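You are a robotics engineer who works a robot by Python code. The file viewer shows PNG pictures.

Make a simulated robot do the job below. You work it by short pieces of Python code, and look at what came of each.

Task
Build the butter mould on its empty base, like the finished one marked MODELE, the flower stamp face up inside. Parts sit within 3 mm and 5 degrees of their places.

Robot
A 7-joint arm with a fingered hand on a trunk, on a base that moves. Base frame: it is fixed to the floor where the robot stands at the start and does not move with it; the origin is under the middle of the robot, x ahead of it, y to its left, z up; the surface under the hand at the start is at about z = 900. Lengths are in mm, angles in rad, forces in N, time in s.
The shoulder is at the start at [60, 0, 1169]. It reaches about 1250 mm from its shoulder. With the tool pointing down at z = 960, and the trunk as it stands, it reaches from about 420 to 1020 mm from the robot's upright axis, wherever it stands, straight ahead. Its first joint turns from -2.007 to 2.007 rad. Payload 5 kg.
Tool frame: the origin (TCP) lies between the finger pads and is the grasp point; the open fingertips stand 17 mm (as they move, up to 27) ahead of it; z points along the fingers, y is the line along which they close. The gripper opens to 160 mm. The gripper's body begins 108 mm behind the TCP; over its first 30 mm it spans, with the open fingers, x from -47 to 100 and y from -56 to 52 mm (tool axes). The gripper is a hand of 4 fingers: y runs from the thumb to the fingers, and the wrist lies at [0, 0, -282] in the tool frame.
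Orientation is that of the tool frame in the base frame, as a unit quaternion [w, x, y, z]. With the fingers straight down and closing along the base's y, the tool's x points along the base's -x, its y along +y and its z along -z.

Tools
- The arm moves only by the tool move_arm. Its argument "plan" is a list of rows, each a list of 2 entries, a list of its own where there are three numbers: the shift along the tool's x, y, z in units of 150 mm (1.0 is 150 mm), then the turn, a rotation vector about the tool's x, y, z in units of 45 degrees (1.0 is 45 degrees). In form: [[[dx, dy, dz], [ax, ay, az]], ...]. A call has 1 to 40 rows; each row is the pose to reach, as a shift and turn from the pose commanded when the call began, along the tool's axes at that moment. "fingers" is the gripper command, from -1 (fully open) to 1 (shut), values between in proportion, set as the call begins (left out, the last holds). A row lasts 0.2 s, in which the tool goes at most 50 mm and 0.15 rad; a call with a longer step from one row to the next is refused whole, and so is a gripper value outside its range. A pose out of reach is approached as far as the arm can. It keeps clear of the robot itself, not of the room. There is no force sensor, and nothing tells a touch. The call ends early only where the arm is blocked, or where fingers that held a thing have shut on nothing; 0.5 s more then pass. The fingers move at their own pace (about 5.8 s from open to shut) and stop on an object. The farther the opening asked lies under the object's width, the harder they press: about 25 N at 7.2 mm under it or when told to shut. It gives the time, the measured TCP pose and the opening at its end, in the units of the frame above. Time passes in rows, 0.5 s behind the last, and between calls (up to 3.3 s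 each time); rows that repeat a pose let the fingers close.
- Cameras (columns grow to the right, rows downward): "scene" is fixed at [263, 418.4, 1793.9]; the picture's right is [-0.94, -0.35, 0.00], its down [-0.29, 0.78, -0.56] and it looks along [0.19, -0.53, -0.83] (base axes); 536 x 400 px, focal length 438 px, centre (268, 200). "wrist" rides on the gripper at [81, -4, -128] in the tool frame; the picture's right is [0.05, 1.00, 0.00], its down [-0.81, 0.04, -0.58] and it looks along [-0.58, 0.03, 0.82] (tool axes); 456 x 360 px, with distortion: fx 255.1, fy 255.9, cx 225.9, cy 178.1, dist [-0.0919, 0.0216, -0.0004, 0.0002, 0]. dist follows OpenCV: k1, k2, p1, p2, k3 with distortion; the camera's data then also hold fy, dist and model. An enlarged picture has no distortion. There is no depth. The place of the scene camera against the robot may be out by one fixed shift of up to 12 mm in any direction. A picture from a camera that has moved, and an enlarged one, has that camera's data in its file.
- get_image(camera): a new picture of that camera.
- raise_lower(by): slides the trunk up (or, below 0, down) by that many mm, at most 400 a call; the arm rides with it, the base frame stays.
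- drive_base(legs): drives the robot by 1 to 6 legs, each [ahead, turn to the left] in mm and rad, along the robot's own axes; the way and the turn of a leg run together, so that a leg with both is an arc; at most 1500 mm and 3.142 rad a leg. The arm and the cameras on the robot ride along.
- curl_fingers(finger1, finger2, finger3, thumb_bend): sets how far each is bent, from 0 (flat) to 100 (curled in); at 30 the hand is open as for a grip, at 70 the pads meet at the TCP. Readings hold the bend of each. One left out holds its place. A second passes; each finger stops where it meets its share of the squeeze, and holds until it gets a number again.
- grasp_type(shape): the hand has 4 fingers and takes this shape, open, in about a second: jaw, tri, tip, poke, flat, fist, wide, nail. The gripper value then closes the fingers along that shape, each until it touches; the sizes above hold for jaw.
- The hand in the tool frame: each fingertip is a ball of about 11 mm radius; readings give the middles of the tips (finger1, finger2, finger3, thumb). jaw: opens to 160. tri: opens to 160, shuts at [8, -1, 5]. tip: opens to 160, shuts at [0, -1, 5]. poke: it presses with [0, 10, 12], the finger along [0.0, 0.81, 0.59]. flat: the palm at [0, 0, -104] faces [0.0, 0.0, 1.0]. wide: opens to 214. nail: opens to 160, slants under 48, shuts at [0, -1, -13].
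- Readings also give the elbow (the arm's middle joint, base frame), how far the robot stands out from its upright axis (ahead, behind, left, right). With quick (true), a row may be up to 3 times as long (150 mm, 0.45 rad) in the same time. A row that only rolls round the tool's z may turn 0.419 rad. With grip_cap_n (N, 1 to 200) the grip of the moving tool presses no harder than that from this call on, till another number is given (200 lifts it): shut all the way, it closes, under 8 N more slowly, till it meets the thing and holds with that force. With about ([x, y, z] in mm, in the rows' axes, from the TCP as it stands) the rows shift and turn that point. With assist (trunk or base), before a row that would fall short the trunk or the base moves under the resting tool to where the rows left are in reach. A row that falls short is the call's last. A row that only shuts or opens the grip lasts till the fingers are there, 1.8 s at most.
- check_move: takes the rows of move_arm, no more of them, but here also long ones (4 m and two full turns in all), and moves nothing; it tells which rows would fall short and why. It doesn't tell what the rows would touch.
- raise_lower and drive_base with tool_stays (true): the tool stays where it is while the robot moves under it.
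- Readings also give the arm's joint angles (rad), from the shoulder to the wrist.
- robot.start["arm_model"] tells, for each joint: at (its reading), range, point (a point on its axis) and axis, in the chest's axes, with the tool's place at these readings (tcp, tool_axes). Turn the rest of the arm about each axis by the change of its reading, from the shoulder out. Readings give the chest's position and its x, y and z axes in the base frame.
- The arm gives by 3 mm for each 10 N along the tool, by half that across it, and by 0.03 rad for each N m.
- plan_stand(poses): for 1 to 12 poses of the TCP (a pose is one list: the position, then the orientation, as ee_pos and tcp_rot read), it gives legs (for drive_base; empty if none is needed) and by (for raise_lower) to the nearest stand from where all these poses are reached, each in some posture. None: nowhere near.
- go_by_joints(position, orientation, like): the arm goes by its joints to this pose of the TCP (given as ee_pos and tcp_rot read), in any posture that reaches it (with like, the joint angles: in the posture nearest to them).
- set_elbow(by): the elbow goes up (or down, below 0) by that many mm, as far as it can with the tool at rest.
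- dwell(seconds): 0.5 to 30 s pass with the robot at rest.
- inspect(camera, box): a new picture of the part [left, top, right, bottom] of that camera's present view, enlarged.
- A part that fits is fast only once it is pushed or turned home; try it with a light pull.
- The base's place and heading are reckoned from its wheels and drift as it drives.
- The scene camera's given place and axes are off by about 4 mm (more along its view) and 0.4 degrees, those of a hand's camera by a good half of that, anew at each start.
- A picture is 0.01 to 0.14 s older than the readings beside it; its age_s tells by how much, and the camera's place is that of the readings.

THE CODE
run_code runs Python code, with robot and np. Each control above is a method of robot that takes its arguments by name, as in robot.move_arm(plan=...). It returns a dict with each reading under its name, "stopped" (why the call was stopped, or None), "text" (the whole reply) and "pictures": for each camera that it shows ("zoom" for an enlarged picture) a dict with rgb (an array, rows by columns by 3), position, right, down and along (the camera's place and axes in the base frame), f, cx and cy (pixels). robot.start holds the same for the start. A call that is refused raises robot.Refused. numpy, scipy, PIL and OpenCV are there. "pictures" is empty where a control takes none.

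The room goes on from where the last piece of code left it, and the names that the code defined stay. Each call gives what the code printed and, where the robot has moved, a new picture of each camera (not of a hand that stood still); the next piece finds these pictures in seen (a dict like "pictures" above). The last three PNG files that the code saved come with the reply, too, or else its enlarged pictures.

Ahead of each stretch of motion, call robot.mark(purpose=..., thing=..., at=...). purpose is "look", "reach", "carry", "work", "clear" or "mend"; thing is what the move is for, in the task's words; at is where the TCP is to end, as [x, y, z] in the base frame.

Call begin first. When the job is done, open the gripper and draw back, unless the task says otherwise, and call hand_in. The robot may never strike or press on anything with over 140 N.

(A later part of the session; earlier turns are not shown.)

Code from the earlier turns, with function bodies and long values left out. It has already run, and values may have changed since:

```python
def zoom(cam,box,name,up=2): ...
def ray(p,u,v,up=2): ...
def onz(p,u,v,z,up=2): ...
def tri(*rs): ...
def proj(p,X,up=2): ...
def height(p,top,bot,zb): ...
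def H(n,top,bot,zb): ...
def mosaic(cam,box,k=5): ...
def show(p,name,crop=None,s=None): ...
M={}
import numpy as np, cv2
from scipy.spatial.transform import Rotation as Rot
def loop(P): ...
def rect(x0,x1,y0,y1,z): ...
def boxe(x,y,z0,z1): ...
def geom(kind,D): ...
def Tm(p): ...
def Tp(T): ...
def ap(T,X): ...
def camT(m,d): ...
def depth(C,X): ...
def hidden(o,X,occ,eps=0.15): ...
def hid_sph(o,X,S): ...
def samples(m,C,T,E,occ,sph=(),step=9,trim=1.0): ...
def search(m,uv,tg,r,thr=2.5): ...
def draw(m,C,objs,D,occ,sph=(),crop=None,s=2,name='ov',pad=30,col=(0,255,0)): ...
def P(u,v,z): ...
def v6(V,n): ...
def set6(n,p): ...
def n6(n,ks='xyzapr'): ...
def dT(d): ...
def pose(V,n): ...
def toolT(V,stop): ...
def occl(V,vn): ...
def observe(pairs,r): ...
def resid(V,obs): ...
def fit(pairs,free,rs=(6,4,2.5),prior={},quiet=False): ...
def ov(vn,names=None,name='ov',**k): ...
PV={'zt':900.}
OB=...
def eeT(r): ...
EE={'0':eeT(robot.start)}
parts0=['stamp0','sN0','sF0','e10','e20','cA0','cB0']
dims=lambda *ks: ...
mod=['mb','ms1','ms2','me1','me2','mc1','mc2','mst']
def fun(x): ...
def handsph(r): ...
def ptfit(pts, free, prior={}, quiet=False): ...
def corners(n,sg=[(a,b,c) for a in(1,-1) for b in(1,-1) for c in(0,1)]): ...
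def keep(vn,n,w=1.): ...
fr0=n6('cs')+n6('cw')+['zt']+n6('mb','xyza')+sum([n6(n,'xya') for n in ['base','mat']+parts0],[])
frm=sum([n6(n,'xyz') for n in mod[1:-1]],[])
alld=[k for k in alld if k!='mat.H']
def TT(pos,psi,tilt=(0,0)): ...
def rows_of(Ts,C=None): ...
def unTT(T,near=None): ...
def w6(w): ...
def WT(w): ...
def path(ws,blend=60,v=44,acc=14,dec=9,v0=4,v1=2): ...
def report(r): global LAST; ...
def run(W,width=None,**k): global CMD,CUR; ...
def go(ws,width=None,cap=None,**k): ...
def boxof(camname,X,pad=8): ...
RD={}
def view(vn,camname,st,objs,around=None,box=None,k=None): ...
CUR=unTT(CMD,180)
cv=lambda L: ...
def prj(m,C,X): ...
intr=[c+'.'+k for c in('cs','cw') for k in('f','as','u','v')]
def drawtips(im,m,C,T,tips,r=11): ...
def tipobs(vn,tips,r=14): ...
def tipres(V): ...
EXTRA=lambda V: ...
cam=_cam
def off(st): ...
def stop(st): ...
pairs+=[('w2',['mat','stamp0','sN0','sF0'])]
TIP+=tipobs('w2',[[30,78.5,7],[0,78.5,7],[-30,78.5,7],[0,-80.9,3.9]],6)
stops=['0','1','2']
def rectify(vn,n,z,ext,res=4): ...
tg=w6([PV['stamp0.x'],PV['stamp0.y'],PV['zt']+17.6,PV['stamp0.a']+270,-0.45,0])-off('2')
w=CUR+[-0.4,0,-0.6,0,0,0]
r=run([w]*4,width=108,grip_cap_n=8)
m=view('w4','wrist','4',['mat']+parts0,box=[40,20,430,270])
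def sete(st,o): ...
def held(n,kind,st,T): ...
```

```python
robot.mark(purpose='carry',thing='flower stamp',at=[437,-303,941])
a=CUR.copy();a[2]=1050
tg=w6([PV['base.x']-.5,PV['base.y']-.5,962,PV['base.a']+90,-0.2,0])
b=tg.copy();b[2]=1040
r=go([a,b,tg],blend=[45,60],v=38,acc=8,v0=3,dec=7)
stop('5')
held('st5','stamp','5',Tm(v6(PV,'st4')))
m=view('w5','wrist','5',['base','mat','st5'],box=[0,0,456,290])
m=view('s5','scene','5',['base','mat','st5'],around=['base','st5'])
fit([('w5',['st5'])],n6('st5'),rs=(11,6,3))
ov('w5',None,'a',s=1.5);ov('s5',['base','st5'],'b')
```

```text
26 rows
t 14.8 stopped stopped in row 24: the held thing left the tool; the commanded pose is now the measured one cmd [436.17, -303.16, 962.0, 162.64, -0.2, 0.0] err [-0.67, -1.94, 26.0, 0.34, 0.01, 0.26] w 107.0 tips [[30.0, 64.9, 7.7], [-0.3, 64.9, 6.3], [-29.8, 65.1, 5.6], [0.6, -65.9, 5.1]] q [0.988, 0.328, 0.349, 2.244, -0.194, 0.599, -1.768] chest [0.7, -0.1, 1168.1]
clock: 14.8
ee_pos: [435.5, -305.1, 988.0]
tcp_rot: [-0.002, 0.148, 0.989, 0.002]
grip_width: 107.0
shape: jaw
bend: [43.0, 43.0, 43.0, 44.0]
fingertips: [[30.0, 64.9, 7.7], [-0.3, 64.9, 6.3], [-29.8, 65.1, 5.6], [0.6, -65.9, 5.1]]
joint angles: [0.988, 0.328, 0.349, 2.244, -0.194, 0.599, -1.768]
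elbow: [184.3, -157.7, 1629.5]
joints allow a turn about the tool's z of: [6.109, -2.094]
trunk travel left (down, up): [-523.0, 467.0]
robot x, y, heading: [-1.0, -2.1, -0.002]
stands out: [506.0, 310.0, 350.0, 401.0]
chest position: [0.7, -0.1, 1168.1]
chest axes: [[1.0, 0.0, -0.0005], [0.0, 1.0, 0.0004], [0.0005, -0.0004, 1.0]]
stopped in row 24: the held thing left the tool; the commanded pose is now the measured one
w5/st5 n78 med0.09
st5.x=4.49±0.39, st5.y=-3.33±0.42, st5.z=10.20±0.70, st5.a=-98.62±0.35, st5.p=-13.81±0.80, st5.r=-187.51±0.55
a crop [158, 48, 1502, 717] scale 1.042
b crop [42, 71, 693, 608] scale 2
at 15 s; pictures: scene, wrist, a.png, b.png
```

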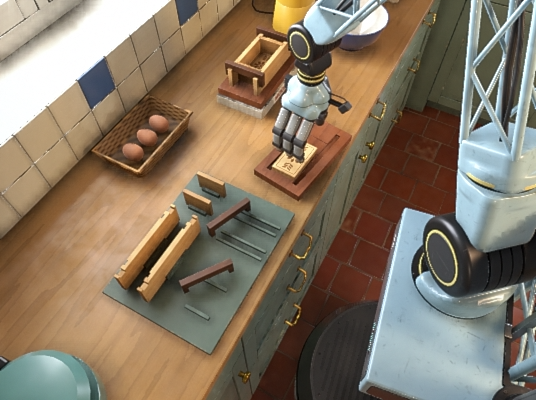

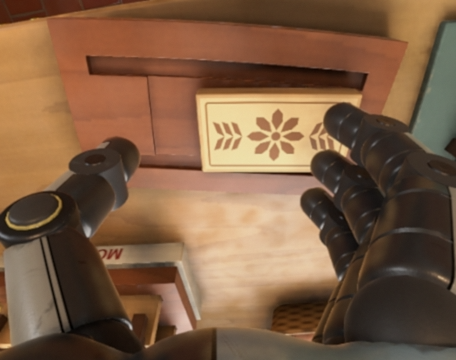

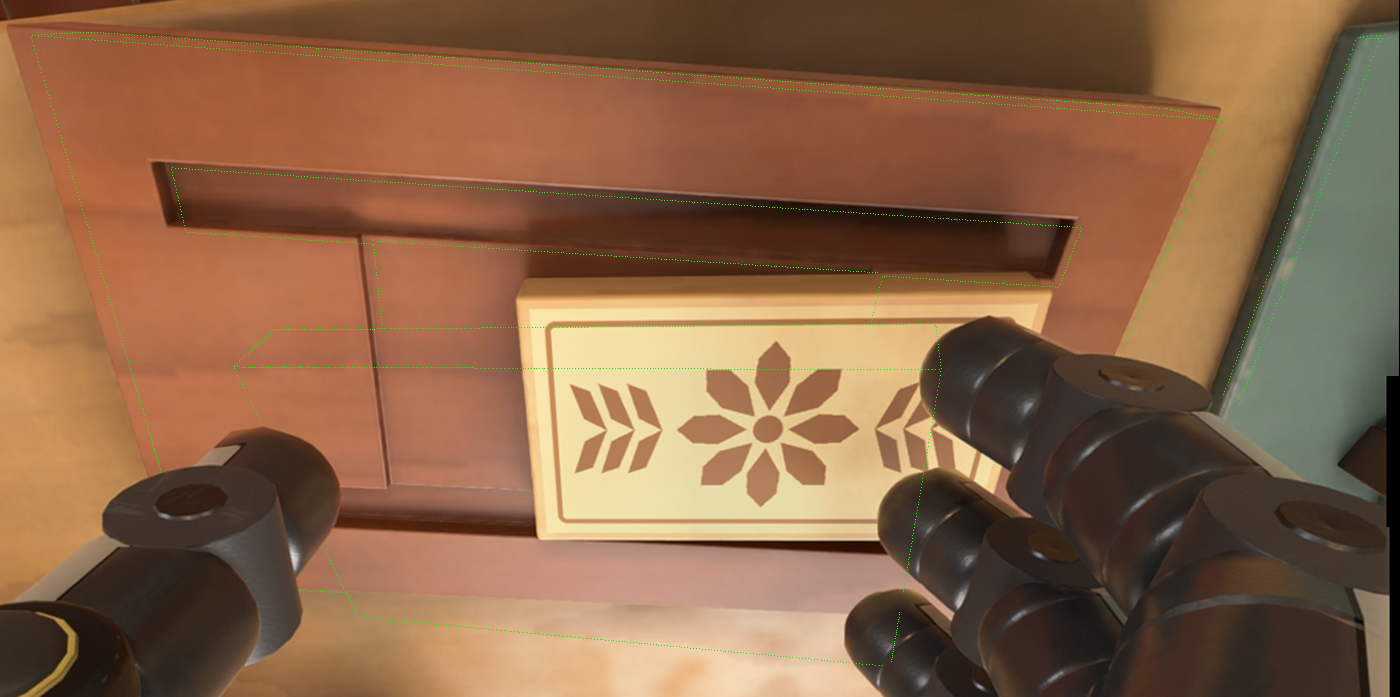

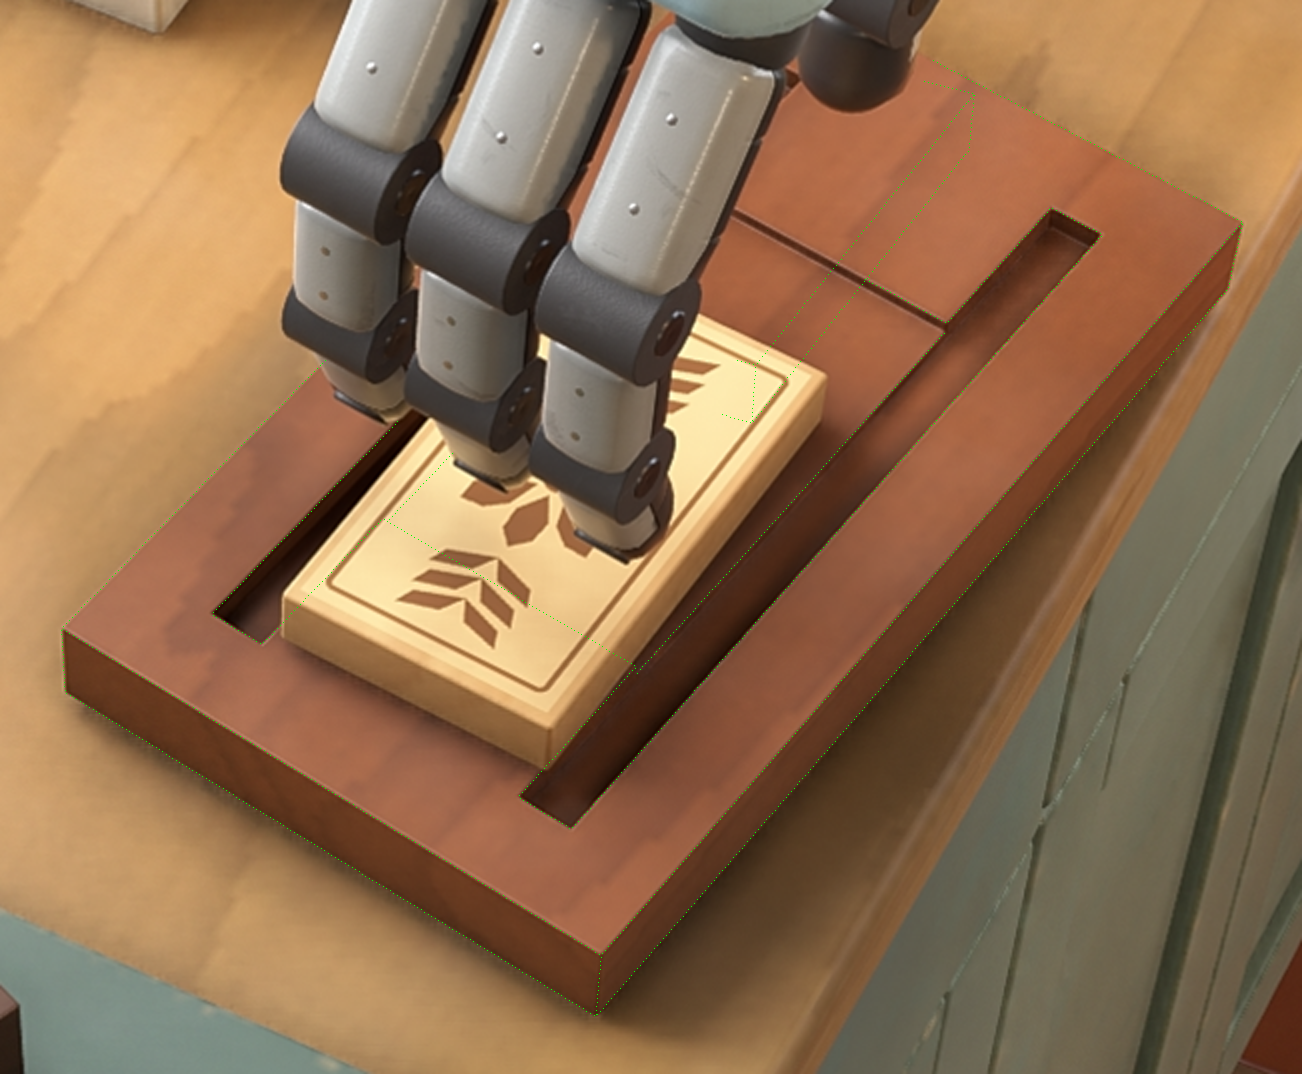

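```python
CUR=unTT(eeT(LAST),163);CMD=WT(CUR);RD['5']=(CUR.copy(),RD['5'][1])
def run(W,width=None,**k):
    global CUR,CMD
    if width is not None: k['fingers']=float(np.clip(1-width/80,-1,1))
    r=robot.move_arm(plan=rows_of([WT(w) for w in W]),**k)
    CUR=w6(W[-1]);report(r)
    if r['stopped']: CUR=unTT(eeT(r),CUR[3])
    CMD=WT(CUR);return r
OB['stB']=('stamp','base');set6('stB',[35,-5,21.5,5,-2,0])
for v in('w5','s5'): M[v]['objs']=['base','mat','stB']
cv=lambda L:np.array(L)/1.042+[158,48];cs_=lambda L:np.array(L)/2+[42,71]
g=lambda k:PV['base.'+k]
ptfit([('w5','base',[(-g('L')/2,g('W')/2,g('H')),(g('L')/2,g('W')/2,g('H')),(-g('sl'),g('so'),g('H')),(g('sl'),g('so'),g('H')),(-g('rl'),-g('si'),g('H'))],cv([(8,25),(1221,109),(149,159),(1079,218),(384,487)]),1)],n6('e_5'))
ptfit([('w5','stB',corners('stB',[(-1,1,1),(1,1,1),(-1,-1,1)]),cv([(516,297),(1052,290),(538,540)]),1),('s5','stB',corners('stB',[(1,-1,1),(1,1,1),(-1,1,1)]),cs_([(283,598),(553,727),(827,374)]),1)],n6('stB'))
fit([('w5',['base','stB']),('s5',['stB'])],n6('e_5')+n6('stB'),rs=(5,3,2))
pairs+=[('w3',['mat','stamp0','sF0']),('w5',['base','stB']),('s5',['base','stB'])];stops+=['3','5']
fit(pairs,intr+['tipR']+fr0+alld+frm+sum([n6('e_'+s) for s in stops],[])+['mat.H']+n6('stB'),rs=(3,2))
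for s_ in stops: print(np.round(off(s_),2).tolist())
ov('w5',None,'a',s=1.5);ov('s5',['base','stB'],'b')
```

```text
rms 1.61 max 3.1 e_5.x=-1.99, e_5.y=3.24, e_5.z=1.62, e_5.a=0.09, e_5.p=-0.02, e_5.r=0.08
rms 0.53 max 1.1 stB.x=38.97, stB.y=-2.31, stB.z=22.43, stB.a=4.90, stB.p=-2.25, stB.r=0.05
w5/base n661 med0.44; w5/stB n167 med0.33; s5/stB n100 med0.26
e_5.x=-1.43±0.08, e_5.y=2.97±0.18, e_5.z=1.67±0.09, e_5.a=-0.03±0.08, e_5.p=-0.36±0.07, e_5.r=0.14±0.03, stB.x=38.99±0.17, stB.y=-1.46±0.18, stB.z=23.89±0.36, stB.a=4.32±0.13, stB.p=-1.22±0.30, stB.r=0.68±0.32
s0_base/base n473 med0.12; s0_parts/mat n485 med0.16; s0_parts/stamp0 n169 med0.89; s0_parts/sN0 n189 med0.20; s0_parts/sF0 n189 med0.30; s0_parts/e10 n74 med0.14; s0_parts/e20 n78 med0.12; s0_parts/cA0 n120 med0.37; s0_parts/cB0 n134 med0.49; s0_model/mb n202 med0.26; s0_model/ms1 n90 med0.21; s0_model/ms2 n77 med0.20; s0_model/me1 n28 med0.21; s0_model/me2 n32 med0.36; s0_model/mc1 n99 med0.23; s0_model/mc2 n87 med0.39; w0/base n559 med0.21; w0/mb n222 med0.22; w0/ms1 n120 med0.09; w0/ms2 n117 med0.08; w0/me1 n43 med0.63; w0/me2 n42 med0.39; w0/mc1 n94 med0.58; w0/mc2 n51 med0.59; w1/mat n282 med0.19; w1/stamp0 n115 med0.14; w1/sN0 n185 med0.49; w1/sF0 n166 med0.18; w1/cB0 n100 med0.13; w2/mat n120 med0.32; w2/stamp0 n213 med0.11; w2/sN0 n34 med0.22; w2/sF0 n84 med0.08; w3/mat n128 med0.56; w3/stamp0 n250 med0.16; w3/sF0 n38 med0.12; w5/base n663 med0.35; w5/stB n167 med0.26; s5/base n335 med0.14; s5/stB n101 med0.36
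cs.f=-0.01±0.14, cs.as=-0.11±0.09, cs.u=-0.00±0.13, cs.v=0.07±0.13, cw.f=0.07±0.13, cw.as=0.08±0.09, cw.u=0.06±0.11, cw.v=-0.04±0.12, tipR=0.03±0.26, cs.x=-3.66±1.57, cs.y=-0.12±1.65, cs.z=-10.42±2.25, cs.a=-0.13±0.08, cs.p=-0.27±0.09, cs.r=0.46±0.08, cw.x=0.72±0.35, cw.y=-2.66±0.40, cw.z=-0.08±0.73, cw.a=-0.20±0.09, cw.p=-0.17±0.10, cw.r=-0.14±0.09, zt=900.30±1.01, mb.x=643.27±1.21, mb.y=-535.66±1.13, mb.z=30.87±0.41, mb.a=81.42±0.11, base.x=436.21±0.85, base.y=-303.82±0.82, base.a=72.61±0.10, mat.x=568.52±0.64, mat.y=41.25±0.67, mat.a=81.38±0.10, stamp0.x=647.86±0.74, stamp0.y=265.58±0.90, stamp0.a=-12.22±0.11, sN0.x=617.28±0.66, sN0.y=94.57±0.72, sN0.a=-98.62±0.11, sF0.x=676.62±0.70, sF0.y=85.64±0.75, sF0.a=-98.58±0.11, e10.x=624.69±0.76, e10.y=-58.44±0.72, e10.a=-8.64±0.33, e20.x=615.64±0.78, e20.y=-117.66±0.73, e20.a=-8.59±0.35, cA0.x=540.69±0.67, cA0.y=-49.05±0.69, cA0.a=60.21±0.22, cB0.x=527.70±0.64, cB0.y=104.19±0.70, cB0.a=46.58±0.17, base.L=249.13±0.48, base.W=139.58±0.28, base.H=22.50±0.15, base.sl=102.47±0.22, base.si=33.28±0.08, base.so=46.76±0.10, base.rl=59.72±0.14, base.rd=3.02±0.18, side.L=203.32±0.43, side.W=11.15±0.06, side.H=62.66±0.24, side.g0=59.97±0.31, side.g1=71.16±0.40, side.gd=4.04±0.18, side.n0=79.95±0.26, side.n1=95.50±0.21, side.nd=7.98±0.20, end.L=73.62±0.41, end.W=9.49±0.16, end.H=55.55±0.38, clamp.L=117.16±0.33, clamp.W=13.37±0.10, clamp.H=42.64±0.29, clamp.li=46.84±0.24, clamp.lh=21.35±0.32, stamp.L=117.57±0.27, stamp.W=65.30±0.17, stamp.H=13.73±0.15, mat.L=377.62±0.74, mat.W=279.31±0.58, ms1.x=-0.09±0.26, ms1.y=-40.20±0.27, ms1.z=15.34±0.33, ms2.x=-0.27±0.25, ms2.y=39.48±0.26, ms2.z=15.02±0.35, me1.x=64.97±0.27, me1.y=-0.09±0.47, me1.z=22.61±0.38, me2.x=-65.32±0.32, me2.y=-0.18±0.46, me2.z=22.49±0.43, mc1.x=87.50±0.25, mc1.y=-0.15±0.27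, mc1.z=49.50±0.34, mc2.x=-88.08±0.36, mc2.y=-0.00±0.33, mc2.z=49.20±0.41, e_0.x=0.26±0.95, e_0.y=-0.19±0.99, e_0.z=2.05±0.71, e_0.a=-0.03±0.10, e_0.p=-0.09±0.12, e_0.r=-0.04±0.08, e_1.x=0.32±0.69, e_1.y=-0.43±0.65, e_1.z=-1.26±0.63, e_1.a=0.03±0.10, e_1.p=0.07±0.10, e_1.r=0.00±0.08, e_2.x=0.69±0.72, e_2.y=-0.05±0.70, e_2.z=-0.93±0.61, e_2.a=0.05±0.10, e_2.p=0.07±0.10, e_2.r=0.02±0.07, e_3.x=0.72±0.72, e_3.y=1.22±0.71, e_3.z=-1.19±0.62, e_3.a=-0.07±0.13, e_3.p=0.10±0.10, e_3.r=-0.07±0.08, e_5.x=-0.93±0.79, e_5.y=1.78±0.80, e_5.z=1.79±0.61, e_5.a=0.01±0.10, e_5.p=-0.33±0.10, e_5.r=0.14±0.08, mat.H=6.79±0.24, stB.x=39.25±0.21, stB.y=-1.56±0.25, stB.z=23.89±0.52, stB.a=4.46±0.17, stB.p=-1.68±0.45, stB.r=0.54±0.38
[-0.26, 0.21, -2.05, -0.07, -0.03, -0.09]
[-0.71, -1.25, 1.16, 0.05, 0.19, 0.04]
[0.28, -0.49, 1.79, -0.27, 0.28, -0.03]
[1.06, -0.58, 1.97, -0.07, 0.22, -0.17]
[1.4, 1.44, -1.78, -0.14, 0.01, -0.33]
a crop [133, 37, 1502, 667] scale 1.023
b crop [42, 70, 693, 608] scale 2
at 15 s; pictures: a.png, b.png
```

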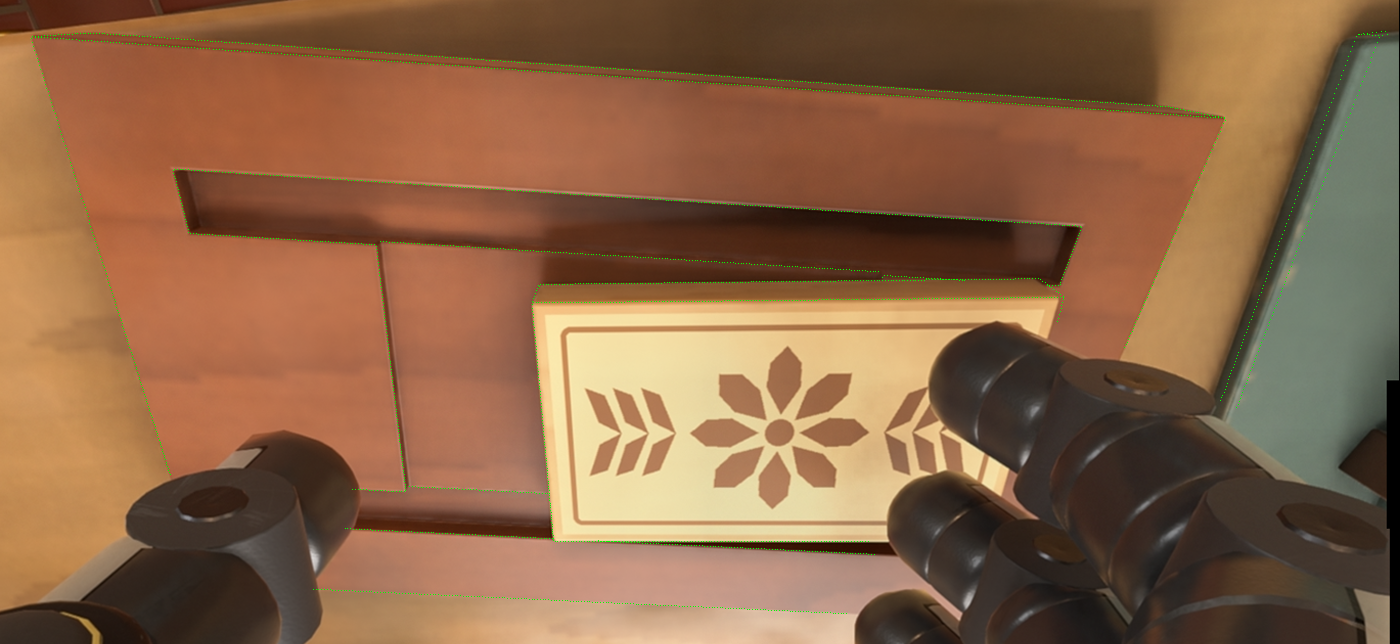

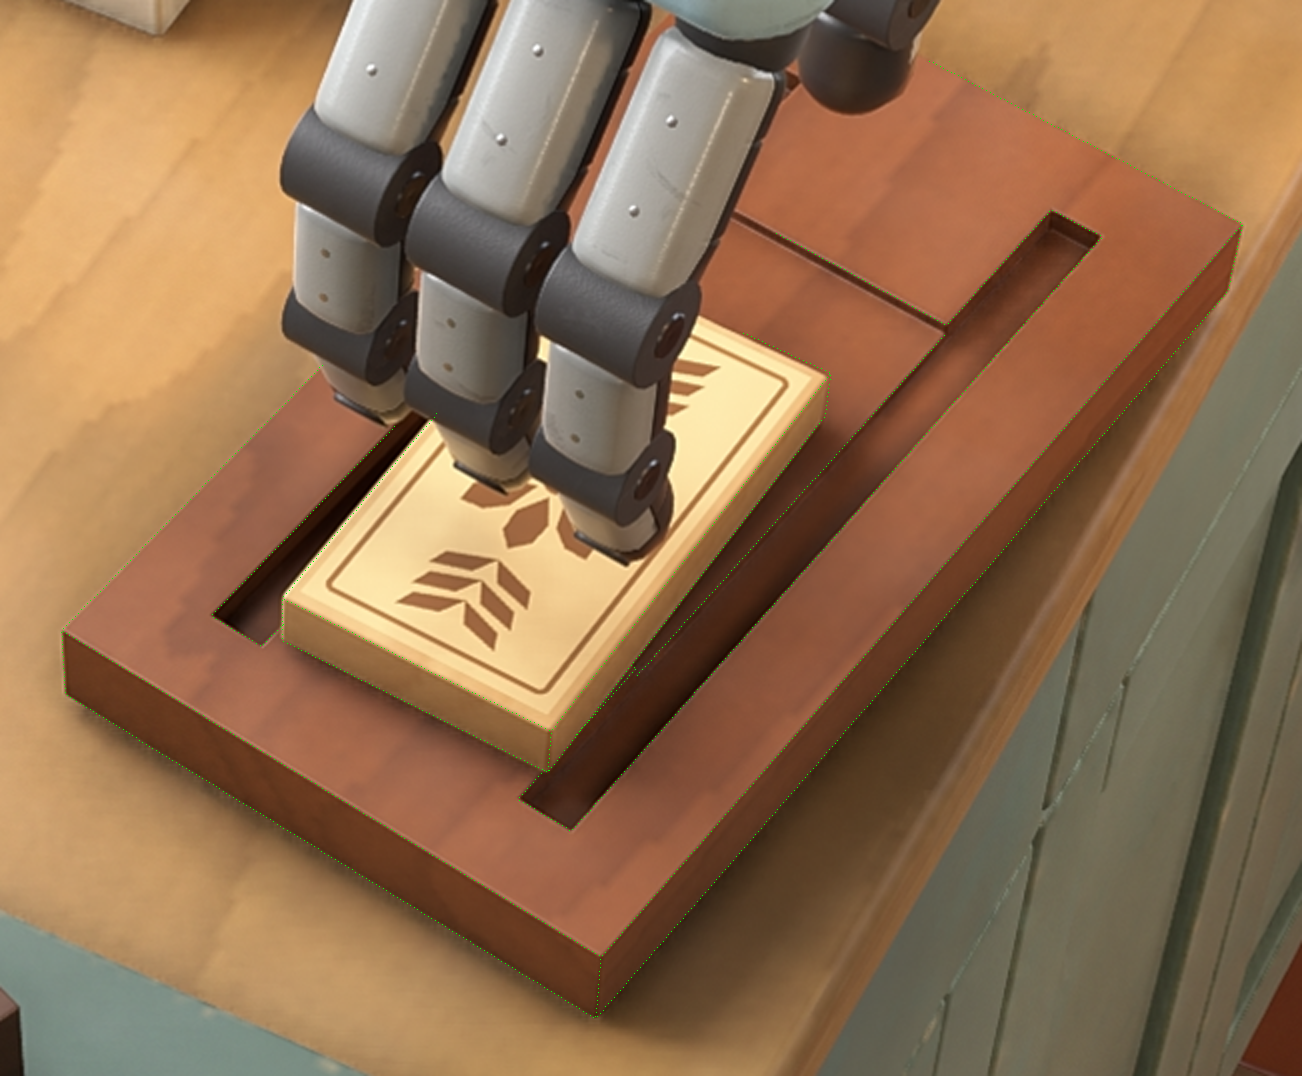

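```python
fr0+=['base.z']
pairs[-2]=('w5',['base','stB','mat']);pairs[3]=('w0',['base','mat']+mod[:-1])
def FR(): return intr+['tipR']+fr0+alld+frm+sum([n6('e_'+s) for s in stops],[])+['mat.H']+frx
frx=n6('stB')
fit(pairs,FR(),rs=(6,3,2))
for s_ in stops: print(np.round(off(s_),2).tolist())
ov('w5',None,'a',s=1.5);ov('s5',['stB'],'b',s=4)
```

```text
s0_base/base n473 med0.12; s0_parts/mat n490 med0.18; s0_parts/stamp0 n170 med1.22; s0_parts/sN0 n189 med0.20; s0_parts/sF0 n191 med0.35; s0_parts/e10 n74 med0.15; s0_parts/e20 n78 med0.12; s0_parts/cA0 n120 med0.34; s0_parts/cB0 n134 med0.50; s0_model/mb n202 med0.24; s0_model/ms1 n90 med0.20; s0_model/ms2 n78 med0.22; s0_model/me1 n28 med0.24; s0_model/me2 n32 med0.35; s0_model/mc1 n99 med0.25; s0_model/mc2 n87 med0.41; w0/base n558 med0.21; w0/mat n53 med0.46; w0/mb n222 med0.21; w0/ms1 n121 med0.08; w0/ms2 n118 med0.07; w0/me1 n43 med0.64; w0/me2 n42 med0.42; w0/mc1 n94 med0.56; w0/mc2 n51 med0.51; w1/mat n283 med0.17; w1/stamp0 n115 med0.07; w1/sN0 n185 med0.50; w1/sF0 n167 med0.18; w1/cB0 n100 med0.13; w2/mat n121 med0.18; w2/stamp0 n213 med0.12; w2/sN0 n34 med0.26; w2/sF0 n85 med0.12; w3/mat n130 med0.24; w3/stamp0 n250 med0.16; w3/sF0 n42 med0.18; w5/base n663 med0.34; w5/stB n166 med0.17; w5/mat n58 med0.57; s5/base n335 med0.14; s5/stB n103 med0.36
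cs.f=-0.02±0.14, cs.as=-0.13±0.09, cs.u=0.01±0.13, cs.v=0.07±0.13, cw.f=0.05±0.12, cw.as=0.08±0.09, cw.u=0.06±0.11, cw.v=-0.04±0.12, tipR=0.03±0.26, cs.x=-3.16±1.56, cs.y=-0.54±1.65, cs.z=-10.91±2.25, cs.a=-0.14±0.08, cs.p=-0.28±0.09, cs.r=0.41±0.08, cw.x=0.72±0.35, cw.y=-2.64±0.40, cw.z=-0.10±0.73, cw.a=-0.18±0.09, cw.p=-0.17±0.10, cw.r=-0.15±0.09, zt=899.50±1.01, mb.x=643.43±1.21, mb.y=-535.35±1.13, mb.z=32.39±0.45, mb.a=81.47±0.11, base.x=436.13±0.85, base.y=-303.63±0.82, base.a=72.66±0.10, mat.x=568.56±0.63, mat.y=40.96±0.66, mat.a=81.44±0.10, stamp0.x=647.86±0.74, stamp0.y=265.60±0.90, stamp0.a=-12.26±0.11, sN0.x=617.32±0.65, sN0.y=94.39±0.72, sN0.a=-98.58±0.11, sF0.x=676.71±0.70, sF0.y=85.43±0.75, sF0.a=-98.52±0.11, e10.x=624.90±0.76, e10.y=-58.83±0.72, e10.a=-8.58±0.33, e20.x=615.89±0.78, e20.y=-118.14±0.72, e20.a=-8.53±0.35, cA0.x=540.78±0.66, cA0.y=-49.48±0.69, cA0.a=60.27±0.22, cB0.x=527.63±0.64, cB0.y=103.95±0.70, cB0.a=46.62±0.17, base.z=1.68±0.25, base.L=249.14±0.48, base.W=139.55±0.28, base.H=22.47±0.15, base.sl=102.48±0.22, base.si=33.28±0.08, base.so=46.76±0.10, base.rl=59.73±0.14, base.rd=3.02±0.18, side.L=203.44±0.43, side.W=11.15±0.06, side.H=62.76±0.23, side.g0=59.90±0.30, side.g1=71.25±0.39, side.gd=4.04±0.18, side.n0=79.99±0.27, side.n1=95.55±0.22, side.nd=8.04±0.18, end.L=73.69±0.41, end.W=9.50±0.16, end.H=55.60±0.38, clamp.L=117.24±0.34, clamp.W=13.38±0.10, clamp.H=42.69±0.29, clamp.li=46.89±0.24, clamp.lh=21.38±0.33, stamp.L=117.77±0.27, stamp.W=65.41±0.16, stamp.H=13.74±0.14, mat.L=378.12±0.72, mat.W=279.59±0.57, ms1.x=-0.06±0.26, ms1.y=-40.15±0.27, ms1.z=15.33±0.33, ms2.x=-0.30±0.25, ms2.y=39.49±0.25, ms2.z=14.95±0.34, me1.x=64.96±0.26, me1.y=-0.11±0.47, me1.z=22.58±0.38, me2.x=-65.35±0.32, me2.y=-0.19±0.46, me2.z=22.45±0.43, mc1.x=87.50±0.25,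 mc1.y=-0.15±0.27, mc1.z=49.48±0.34, mc2.x=-88.10±0.35, mc2.y=-0.03±0.33, mc2.z=49.18±0.41, e_0.x=0.22±0.95, e_0.y=-0.06±0.98, e_0.z=1.28±0.72, e_0.a=-0.05±0.09, e_0.p=-0.11±0.12, e_0.r=-0.08±0.08, e_1.x=0.42±0.69, e_1.y=-0.50±0.65, e_1.z=-0.93±0.63, e_1.a=0.02±0.09, e_1.p=0.09±0.10, e_1.r=-0.03±0.08, e_2.x=0.78±0.72, e_2.y=-0.08±0.70, e_2.z=-0.45±0.61, e_2.a=0.03±0.10, e_2.p=0.07±0.10, e_2.r=0.03±0.07, e_3.x=0.84±0.72, e_3.y=1.23±0.71, e_3.z=-0.59±0.62, e_3.a=-0.06±0.11, e_3.p=0.09±0.09, e_3.r=-0.00±0.08, e_5.x=-0.85±0.79, e_5.y=1.96±0.80, e_5.z=0.99±0.61, e_5.a=0.03±0.10, e_5.p=-0.32±0.10, e_5.r=0.10±0.08, mat.H=7.06±0.18, stB.x=39.37±0.21, stB.y=-1.64±0.24, stB.z=23.70±0.50, stB.a=4.56±0.16, stB.p=-2.00±0.42, stB.r=0.61±0.36
[-0.22, 0.34, -1.28, -0.03, -0.05, -0.11]
[-0.67, -1.36, 0.83, 0.08, 0.18, 0.07]
[0.29, -0.59, 1.32, -0.28, 0.27, -0.03]
[1.03, -0.68, 1.37, -0.15, 0.24, -0.18]
[1.38, 1.63, -0.99, -0.1, 0.03, -0.32]
a crop [133, 38, 1502, 667] scale 1.023
b crop [152, 206, 487, 486] scale 4
at 15 s; pictures: a.png, b.png
```

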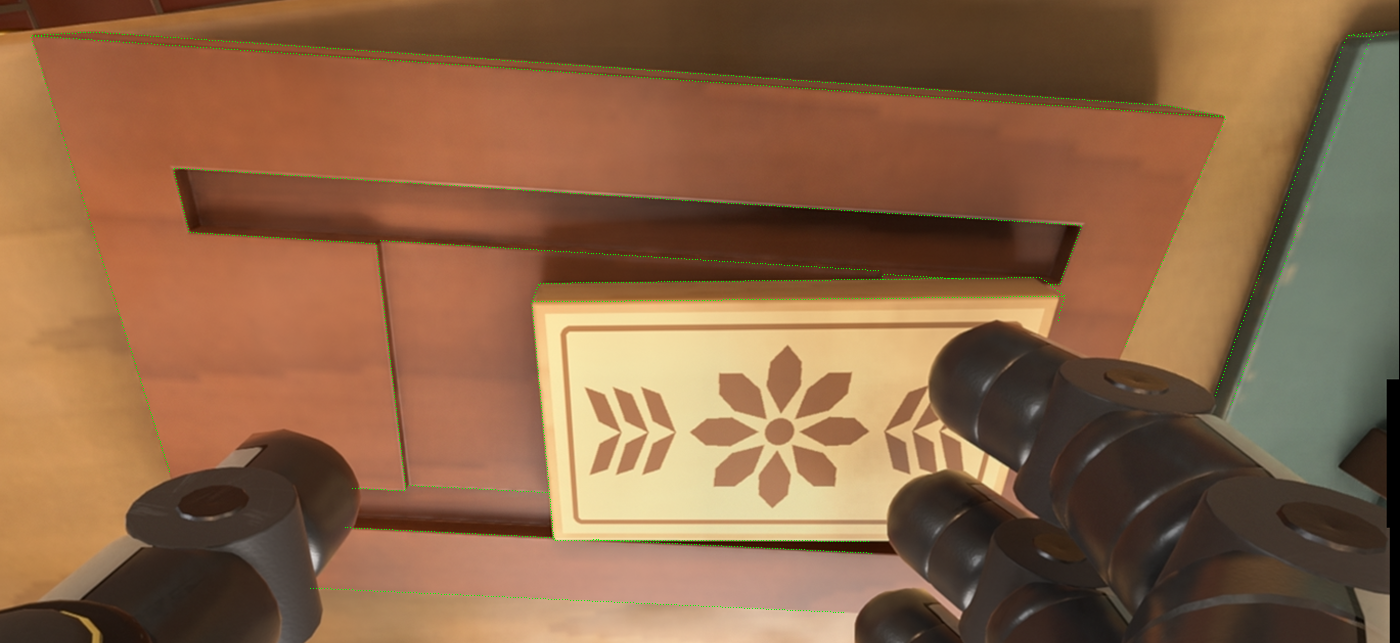

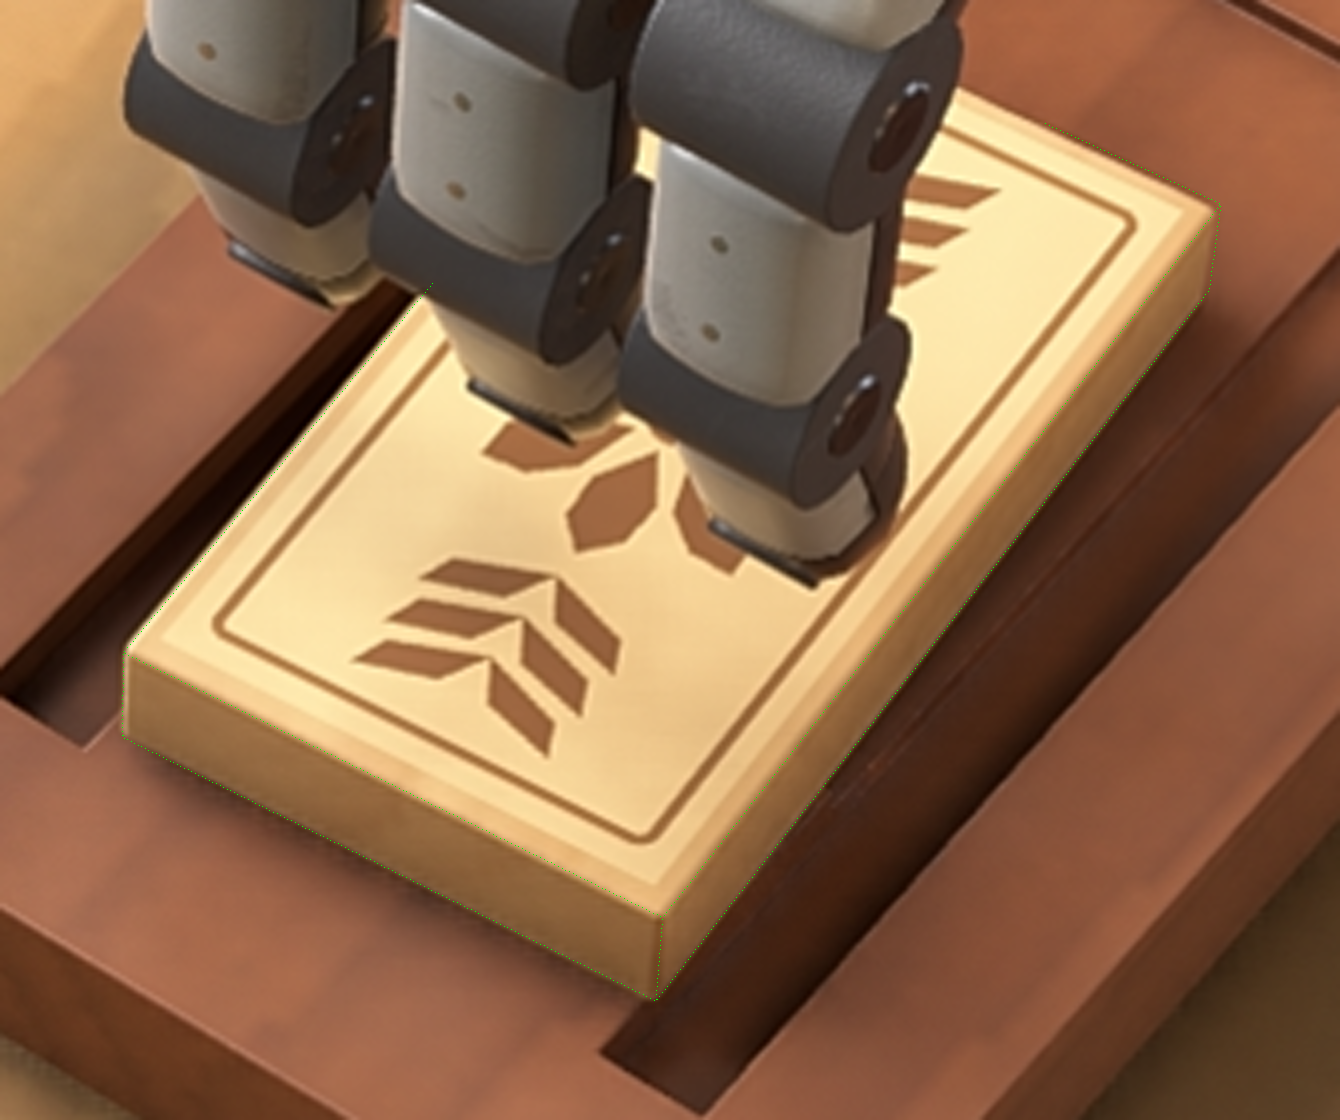

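```python
def blobs(vn,n):
    I=cv2.cvtColor(rectify(vn,n,PV['stamp.H'],(50,25),8),cv2.COLOR_RGB2GRAY).astype(np.float32)
    bg=cv2.morphologyEx(I,cv2.MORPH_CLOSE,np.ones((101,101)));return I/cv2.blur(bg,(61,61))
ref=blobs('w2','stamp0')
def patpts(vn,n,G,mask=None):
    I=blobs(vn,n);Hm=np.eye(3,dtype=np.float32)
    cc,Hm=cv2.findTransformECC(ref,I,Hm,cv2.MOTION_HOMOGRAPHY,(3,200,1e-7),mask,9)
    u=np.c_[(G[:,0]+50)*8,(-G[:,1]+25)*8,np.ones(len(G))]@Hm.T;u=u[:,:2]/u[:,2:]
    X=np.c_[u[:,0]/8-50,25-u[:,1]/8,np.full(len(G),PV['stamp.H'])]
    return ap(pose(PV,n),X),cc
G=np.array([(-40,-12),(-40,12),(0,0),(20,12),(20,-12)],float)
def rr(vn,X): o=cam(PV,vn)[:3,3];d=X-o;return o,d/np.linalg.norm(d)
mk=np.ones(ref.shape,np.uint8);mk[:,590:]=0
for n,vs in(('stamp0',['s0_parts','w1','w2','w3']),('stB',['w5','s5'])):
    Q=[]
    for v in vs:
        msk=None
        if v=='w5': msk=mk
        if v=='s5':
            c=rectify(v,n,PV['stamp.H'],(50,25),8).astype(float);msk=cv2.erode(((c[...,0]-c[...,2])>55).astype(np.uint8),np.ones((25,25)))
        q,cc=patpts(v,n,G,msk);Q.append(q);print(v,round(cc,3))
    X=np.array([tri(*[rr(v,q[i]) for v,q in zip(vs,Q)])[0] for i in range(len(G))])
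    print(n,np.round(ap(np.linalg.inv(pose(PV,n)),X),2).tolist(),X[:,2])
zoom('wrist',[140,55,260,150],'a')
```

```text
s0_parts 0.992
w1 0.995
w2 1.0
w3 0.987
stamp0 [[-39.81, -12.06, 14.12], [-39.81, 11.87, 14.09], [0.09, -0.05, 13.97], [20.04, 11.94, 13.91], [20.06, -11.99, 13.91]] [913.6 913.6 913.5 913.4 913.4]
w5 0.991
s5 0.975
stB [[-39.98, -12.72, 13.64], [-39.99, 11.2, 13.33], [-0.29, -0.68, 13.59], [19.51, 11.3, 13.51], [19.56, -12.54, 13.9]] [937.  936.9 938.4 939.2 939.3]
a (360, 456, 3) {'f': 931.7, 'cx': 326.0, 'cy': 462.1}
at 15 s; pictures: a.png
```

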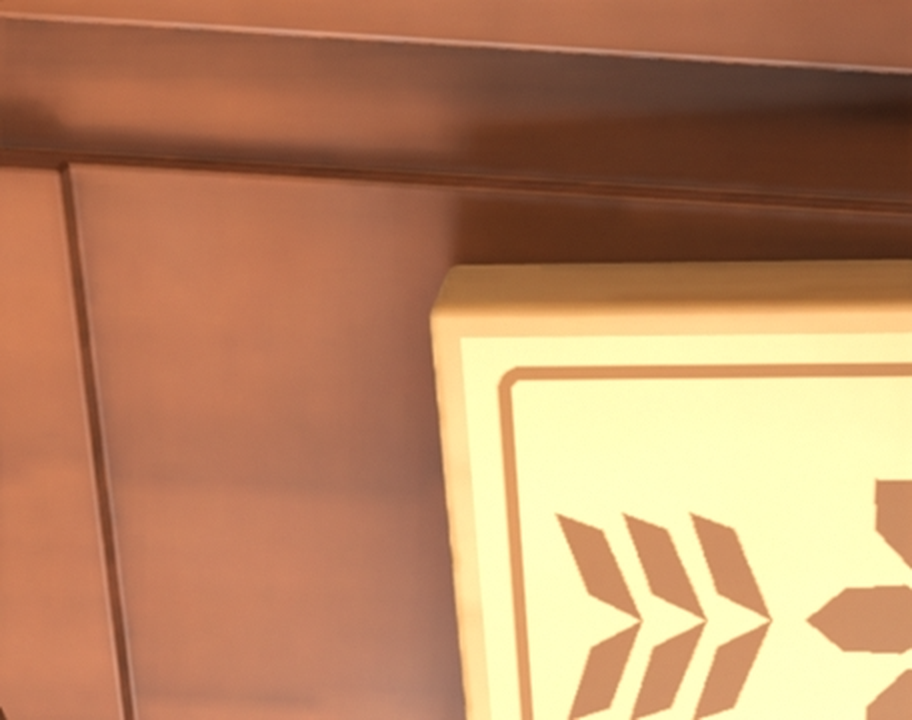

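```python
Ts=pose(PV,'stB');c=ap(Ts,np.array([0,-0.5,10.]));print(c,Tp(Ts))
tg=w6([c[0],c[1],941.2,Tp(Ts)[3]+90,-2.2,0])-off('5')
robot.mark(purpose='mend',thing='flower stamp',at=tg[:3].round().tolist())
r=go([tg+[0,0,38,0,0,0],tg],width=131,v=13,dec=4,acc=5,blend=22)
def look(st,prev,objs,fitobjs,wbox=[0,0,456,290],rs=(14,8,4,2),scene=None):
    stop(st);sete(st,off(prev))
    view('w'+st,'wrist',st,objs,box=wbox)
    if scene: view('s'+st,'scene',st,objs,around=scene)
    fit([('w'+st,fitobjs)],n6('e_'+st),rs=rs)
    print('off',np.round(off(st),2).tolist())
look('6','5',['base','mat','stB'],['base','stB'])
ov('w6',None,'a',s=1.5)
for n in('stB','base'): print('tips in',n,ap(np.linalg.inv(pose(PV,n))@toolT(PV,'6'),np.array(r['fingertips'])))
```

```text
[ 449.9 -267.   934.9] [ 449.4 -266.5  924.9   77.2   -2.     0.6]
9 rows
t 16.9 stopped None cmd [448.56, -268.64, 942.19, 167.32, -2.23, 0.32] err [0.74, 1.64, 1.41, -0.3, 0.31, 0.13] w 131.4 tips [[29.8, 74.8, 6.5], [-0.1, 77.1, 6.8], [-29.7, 76.7, 6.5], [-0.1, -78.3, 5.3]] q [0.927, 0.408, 0.353, 2.279, -0.227, 0.504, -1.745] chest [0.3, 0.2, 1168.1]
w6/base n692 med0.41; w6/stB n227 med0.23
e_6.x=-0.69±0.03, e_6.y=0.14±0.10, e_6.z=2.30±0.07, e_6.a=-0.00±0.07, e_6.p=-0.26±0.05, e_6.r=-0.01±0.02
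off [1.45, 1.7, -0.89, -0.3, 0.31, -0.13]
a crop [0, 0, 1502, 779] scale 0.932
tips in stB [[ 75.2  29.    9.6]
 [ 77.4  -0.9   9.5]
 [ 76.9 -30.5  10. ]
 [-78.   -0.3  11.3]]
tips in base [[111.6  33.1  36.2]
 [116.2   3.5  35.9]
 [118.1 -26.1  36.1]
 [-38.7  -8.3  32.2]]
at 17 s; pictures: scene, wrist, a.png
```

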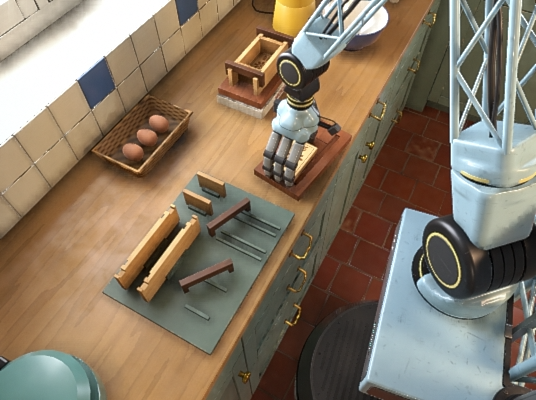

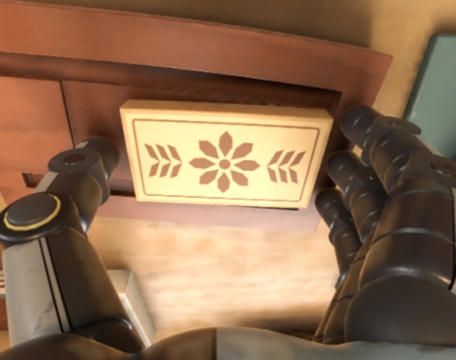

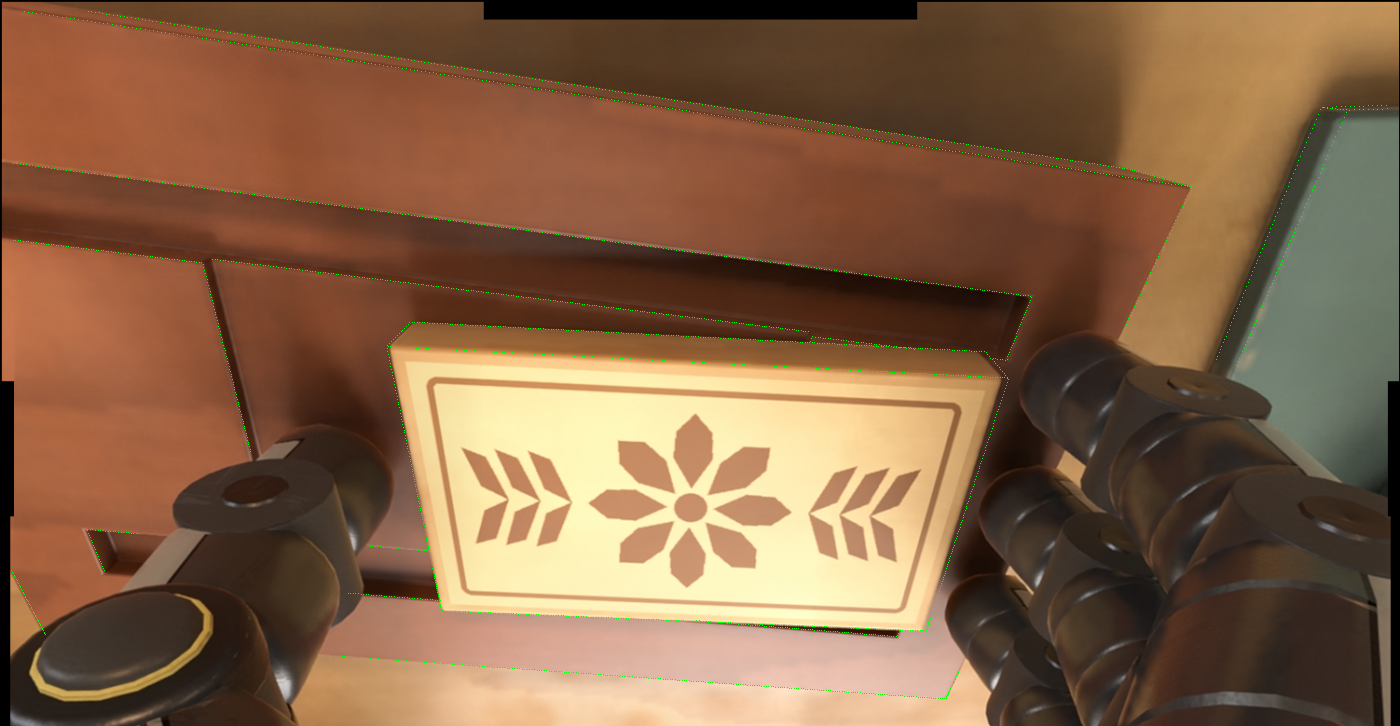

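```python
r=run([CUR.copy()]*3,width=106,grip_cap_n=15)
stop('7');sete('7',off('6'))
held('st7','stamp','7',np.linalg.inv(toolT(PV,'7'))@pose(PV,'stB'))
look('7','6',['base','mat','st7'],['base'],rs=(6,3,2))
fit([('w7',['st7'])],n6('st7'),rs=(10,5,2))
ov('w7',None,'a',s=1.5)
def inbase(n): return np.round(Tp(np.linalg.inv(pose(PV,'base'))@pose(PV,n)),2).tolist()
print(inbase('st7'))
q,cc=patpts('w7','st7',G);print(cc,np.round(ap(np.linalg.inv(pose(PV,'st7')),q),2))
for n in('st7','base'): print('tips in',n,ap(np.linalg.inv(pose(PV,n))@toolT(PV,'7'),np.array(r['fingertips'])))
```

```text
t 18.4 stopped None cmd [448.56, -268.64, 942.19, 167.32, -2.23, 0.32] err [0.64, 1.44, 1.61, -0.17, 0.3, 0.01] w 114.0 tips [[29.7, 67.3, 6.4], [-0.1, 67.8, 7.0], [-29.9, 66.8, 8.1], [0.6, -69.1, 4.5]] q [0.925, 0.408, 0.351, 2.279, -0.229, 0.504, -1.744] chest [0.3, 0.2, 1168.0]
w7/base n679 med0.41
e_7.x=-0.80±0.04, e_7.y=0.10±0.14, e_7.z=2.40±0.09, e_7.a=0.09±0.07, e_7.p=-0.21±0.06, e_7.r=0.08±0.02
off [1.45, 1.45, -0.79, -0.26, 0.39, -0.2]
w7/st7 n213 med0.13
st7.x=0.79±0.19, st7.y=0.17±0.19, st7.z=16.44±0.31, st7.a=89.83±0.15, st7.p=0.19±0.30, st7.r=-179.53±0.25
a crop [0, 0, 1502, 778] scale 0.932
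[39.55, -1.52, 23.8, 4.57, -2.03, 0.59]
0.9817393677273134 [[-40.4 -12.6  13.7]
 [-40.3  11.5  13.7]
 [ -0.7  -0.5  13.7]
 [ 19.   11.5  13.7]
 [ 19.1 -12.6  13.7]]
tips in st7 [[ 67.2  28.8   9.6]
 [ 67.7  -1.    9.2]
 [ 66.6 -30.8   8.4]
 [-69.2   0.1  12.2]]
tips in base [[103.9  32.4  36. ]
 [106.7   2.7  35.4]
 [108.  -27.1  34.2]
 [-29.9  -7.1  33.5]]
at 18 s; pictures: scene, wrist, a.png
```

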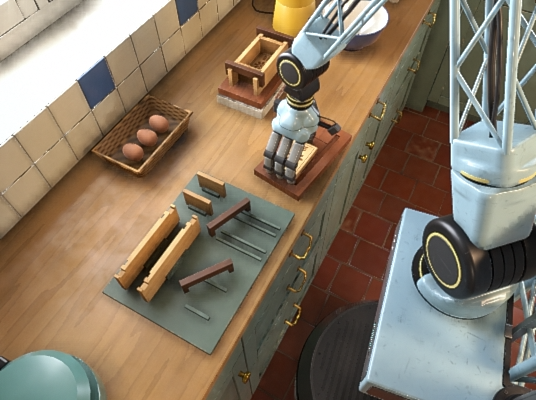

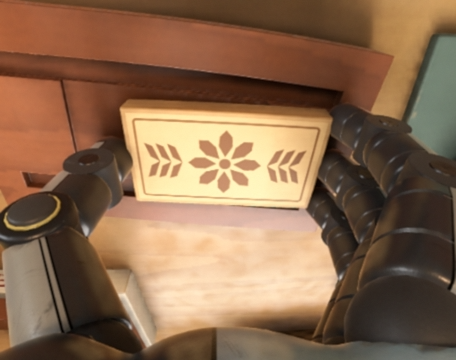

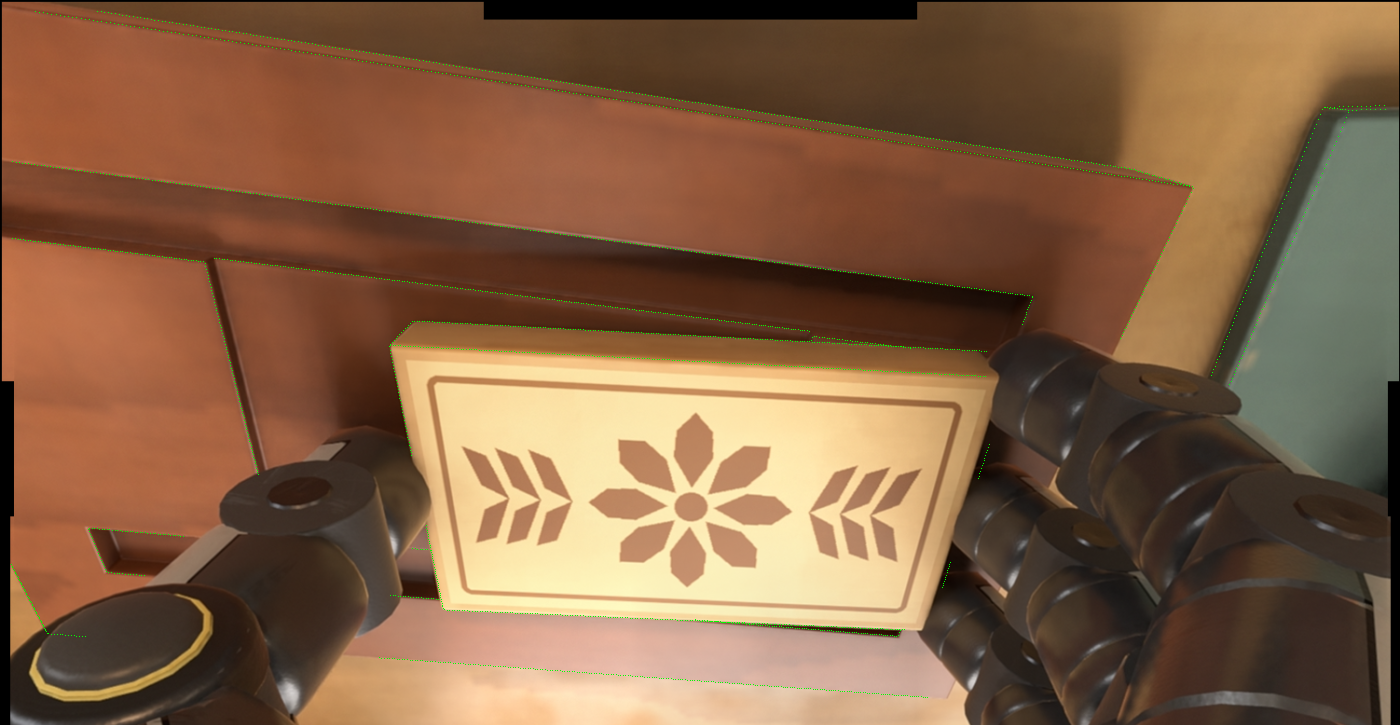

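```python
def cmd_for(n,st,pb,near=None):
    T=pose(PV,'base')@Tm(w6(pb))@np.linalg.inv(Tm(v6(PV,n)))
    return unTT(T,CUR[3] if near is None else near)-off(st)
tg=cmd_for('st7','7',[0.5,0.8,24.8,0,-0.4,0.3]);print(tg)
robot.mark(purpose='mend',thing='flower stamp',at=tg[:3].round().tolist())
a=CUR+(tg-CUR)*0.15+[0,0,3.5,0,0.6,0];b=CUR+(tg-CUR)*0.8+[0,0,2,0,0.2,0]
r=go([a,b,tg],blend=6,v=11,acc=4,dec=4,v0=3)
stop('8');held('st8','stamp','8',Tm(v6(PV,'st7')))
look('8','7',['base','mat','st8'],['base'],scene=['base'])
fit([('w8',['st8'])],n6('st8'),rs=(8,4,2))
print(inbase('st8'))
q,cc=patpts('w8','st8',G);print(cc,np.round(ap(np.linalg.inv(pose(PV,'st8')),q),2))
ov('w8',None,'a',s=1.5);ov('s8',['base','st8'],'b')
```

```text
[ 434.7 -304.8  943.2  162.7   -0.6    0. ]
7 rows
t 20.1 stopped None cmd [434.7, -304.81, 943.21, 162.75, -0.6, 0.03] err [1.5, 1.41, 0.89, 0.01, 0.09, -0.3] w 113.7 tips [[29.7, 67.3, 6.4], [-0.1, 67.8, 7.0], [-29.9, 66.8, 8.1], [0.6, -69.1, 4.5]] q [0.955, 0.407, 0.309, 2.267, -0.237, 0.494, -1.73] chest [0.3, 0.2, 1168.1]
w8/base n729 med0.44
e_8.x=-0.17±0.03, e_8.y=0.43±0.17, e_8.z=1.31±0.06, e_8.a=0.00±0.08, e_8.p=-0.26±0.05, e_8.r=0.04±0.02
off [1.8, 1.78, -0.41, -0.04, 0.09, -0.56]
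w8/st8 n213 med0.11
st8.x=0.74±0.19, st8.y=0.21±0.19, st8.z=16.59±0.31, st8.a=89.90±0.15, st8.p=-0.01±0.30, st8.r=-179.52±0.24
[1.04, 0.41, 25.03, 0.15, -0.49, -0.05]
0.9881704925905843 [[-40.4 -12.6  13.7]
 [-40.3  11.5  13.7]
 [ -0.7  -0.6  13.7]
 [ 19.   11.4  13.7]
 [ 19.2 -12.7  13.7]]
a crop [0, 50, 1502, 766] scale 0.932
b crop [42, 144, 693, 614] scale 2
at 20 s; pictures: scene, wrist, a.png, b.png
```

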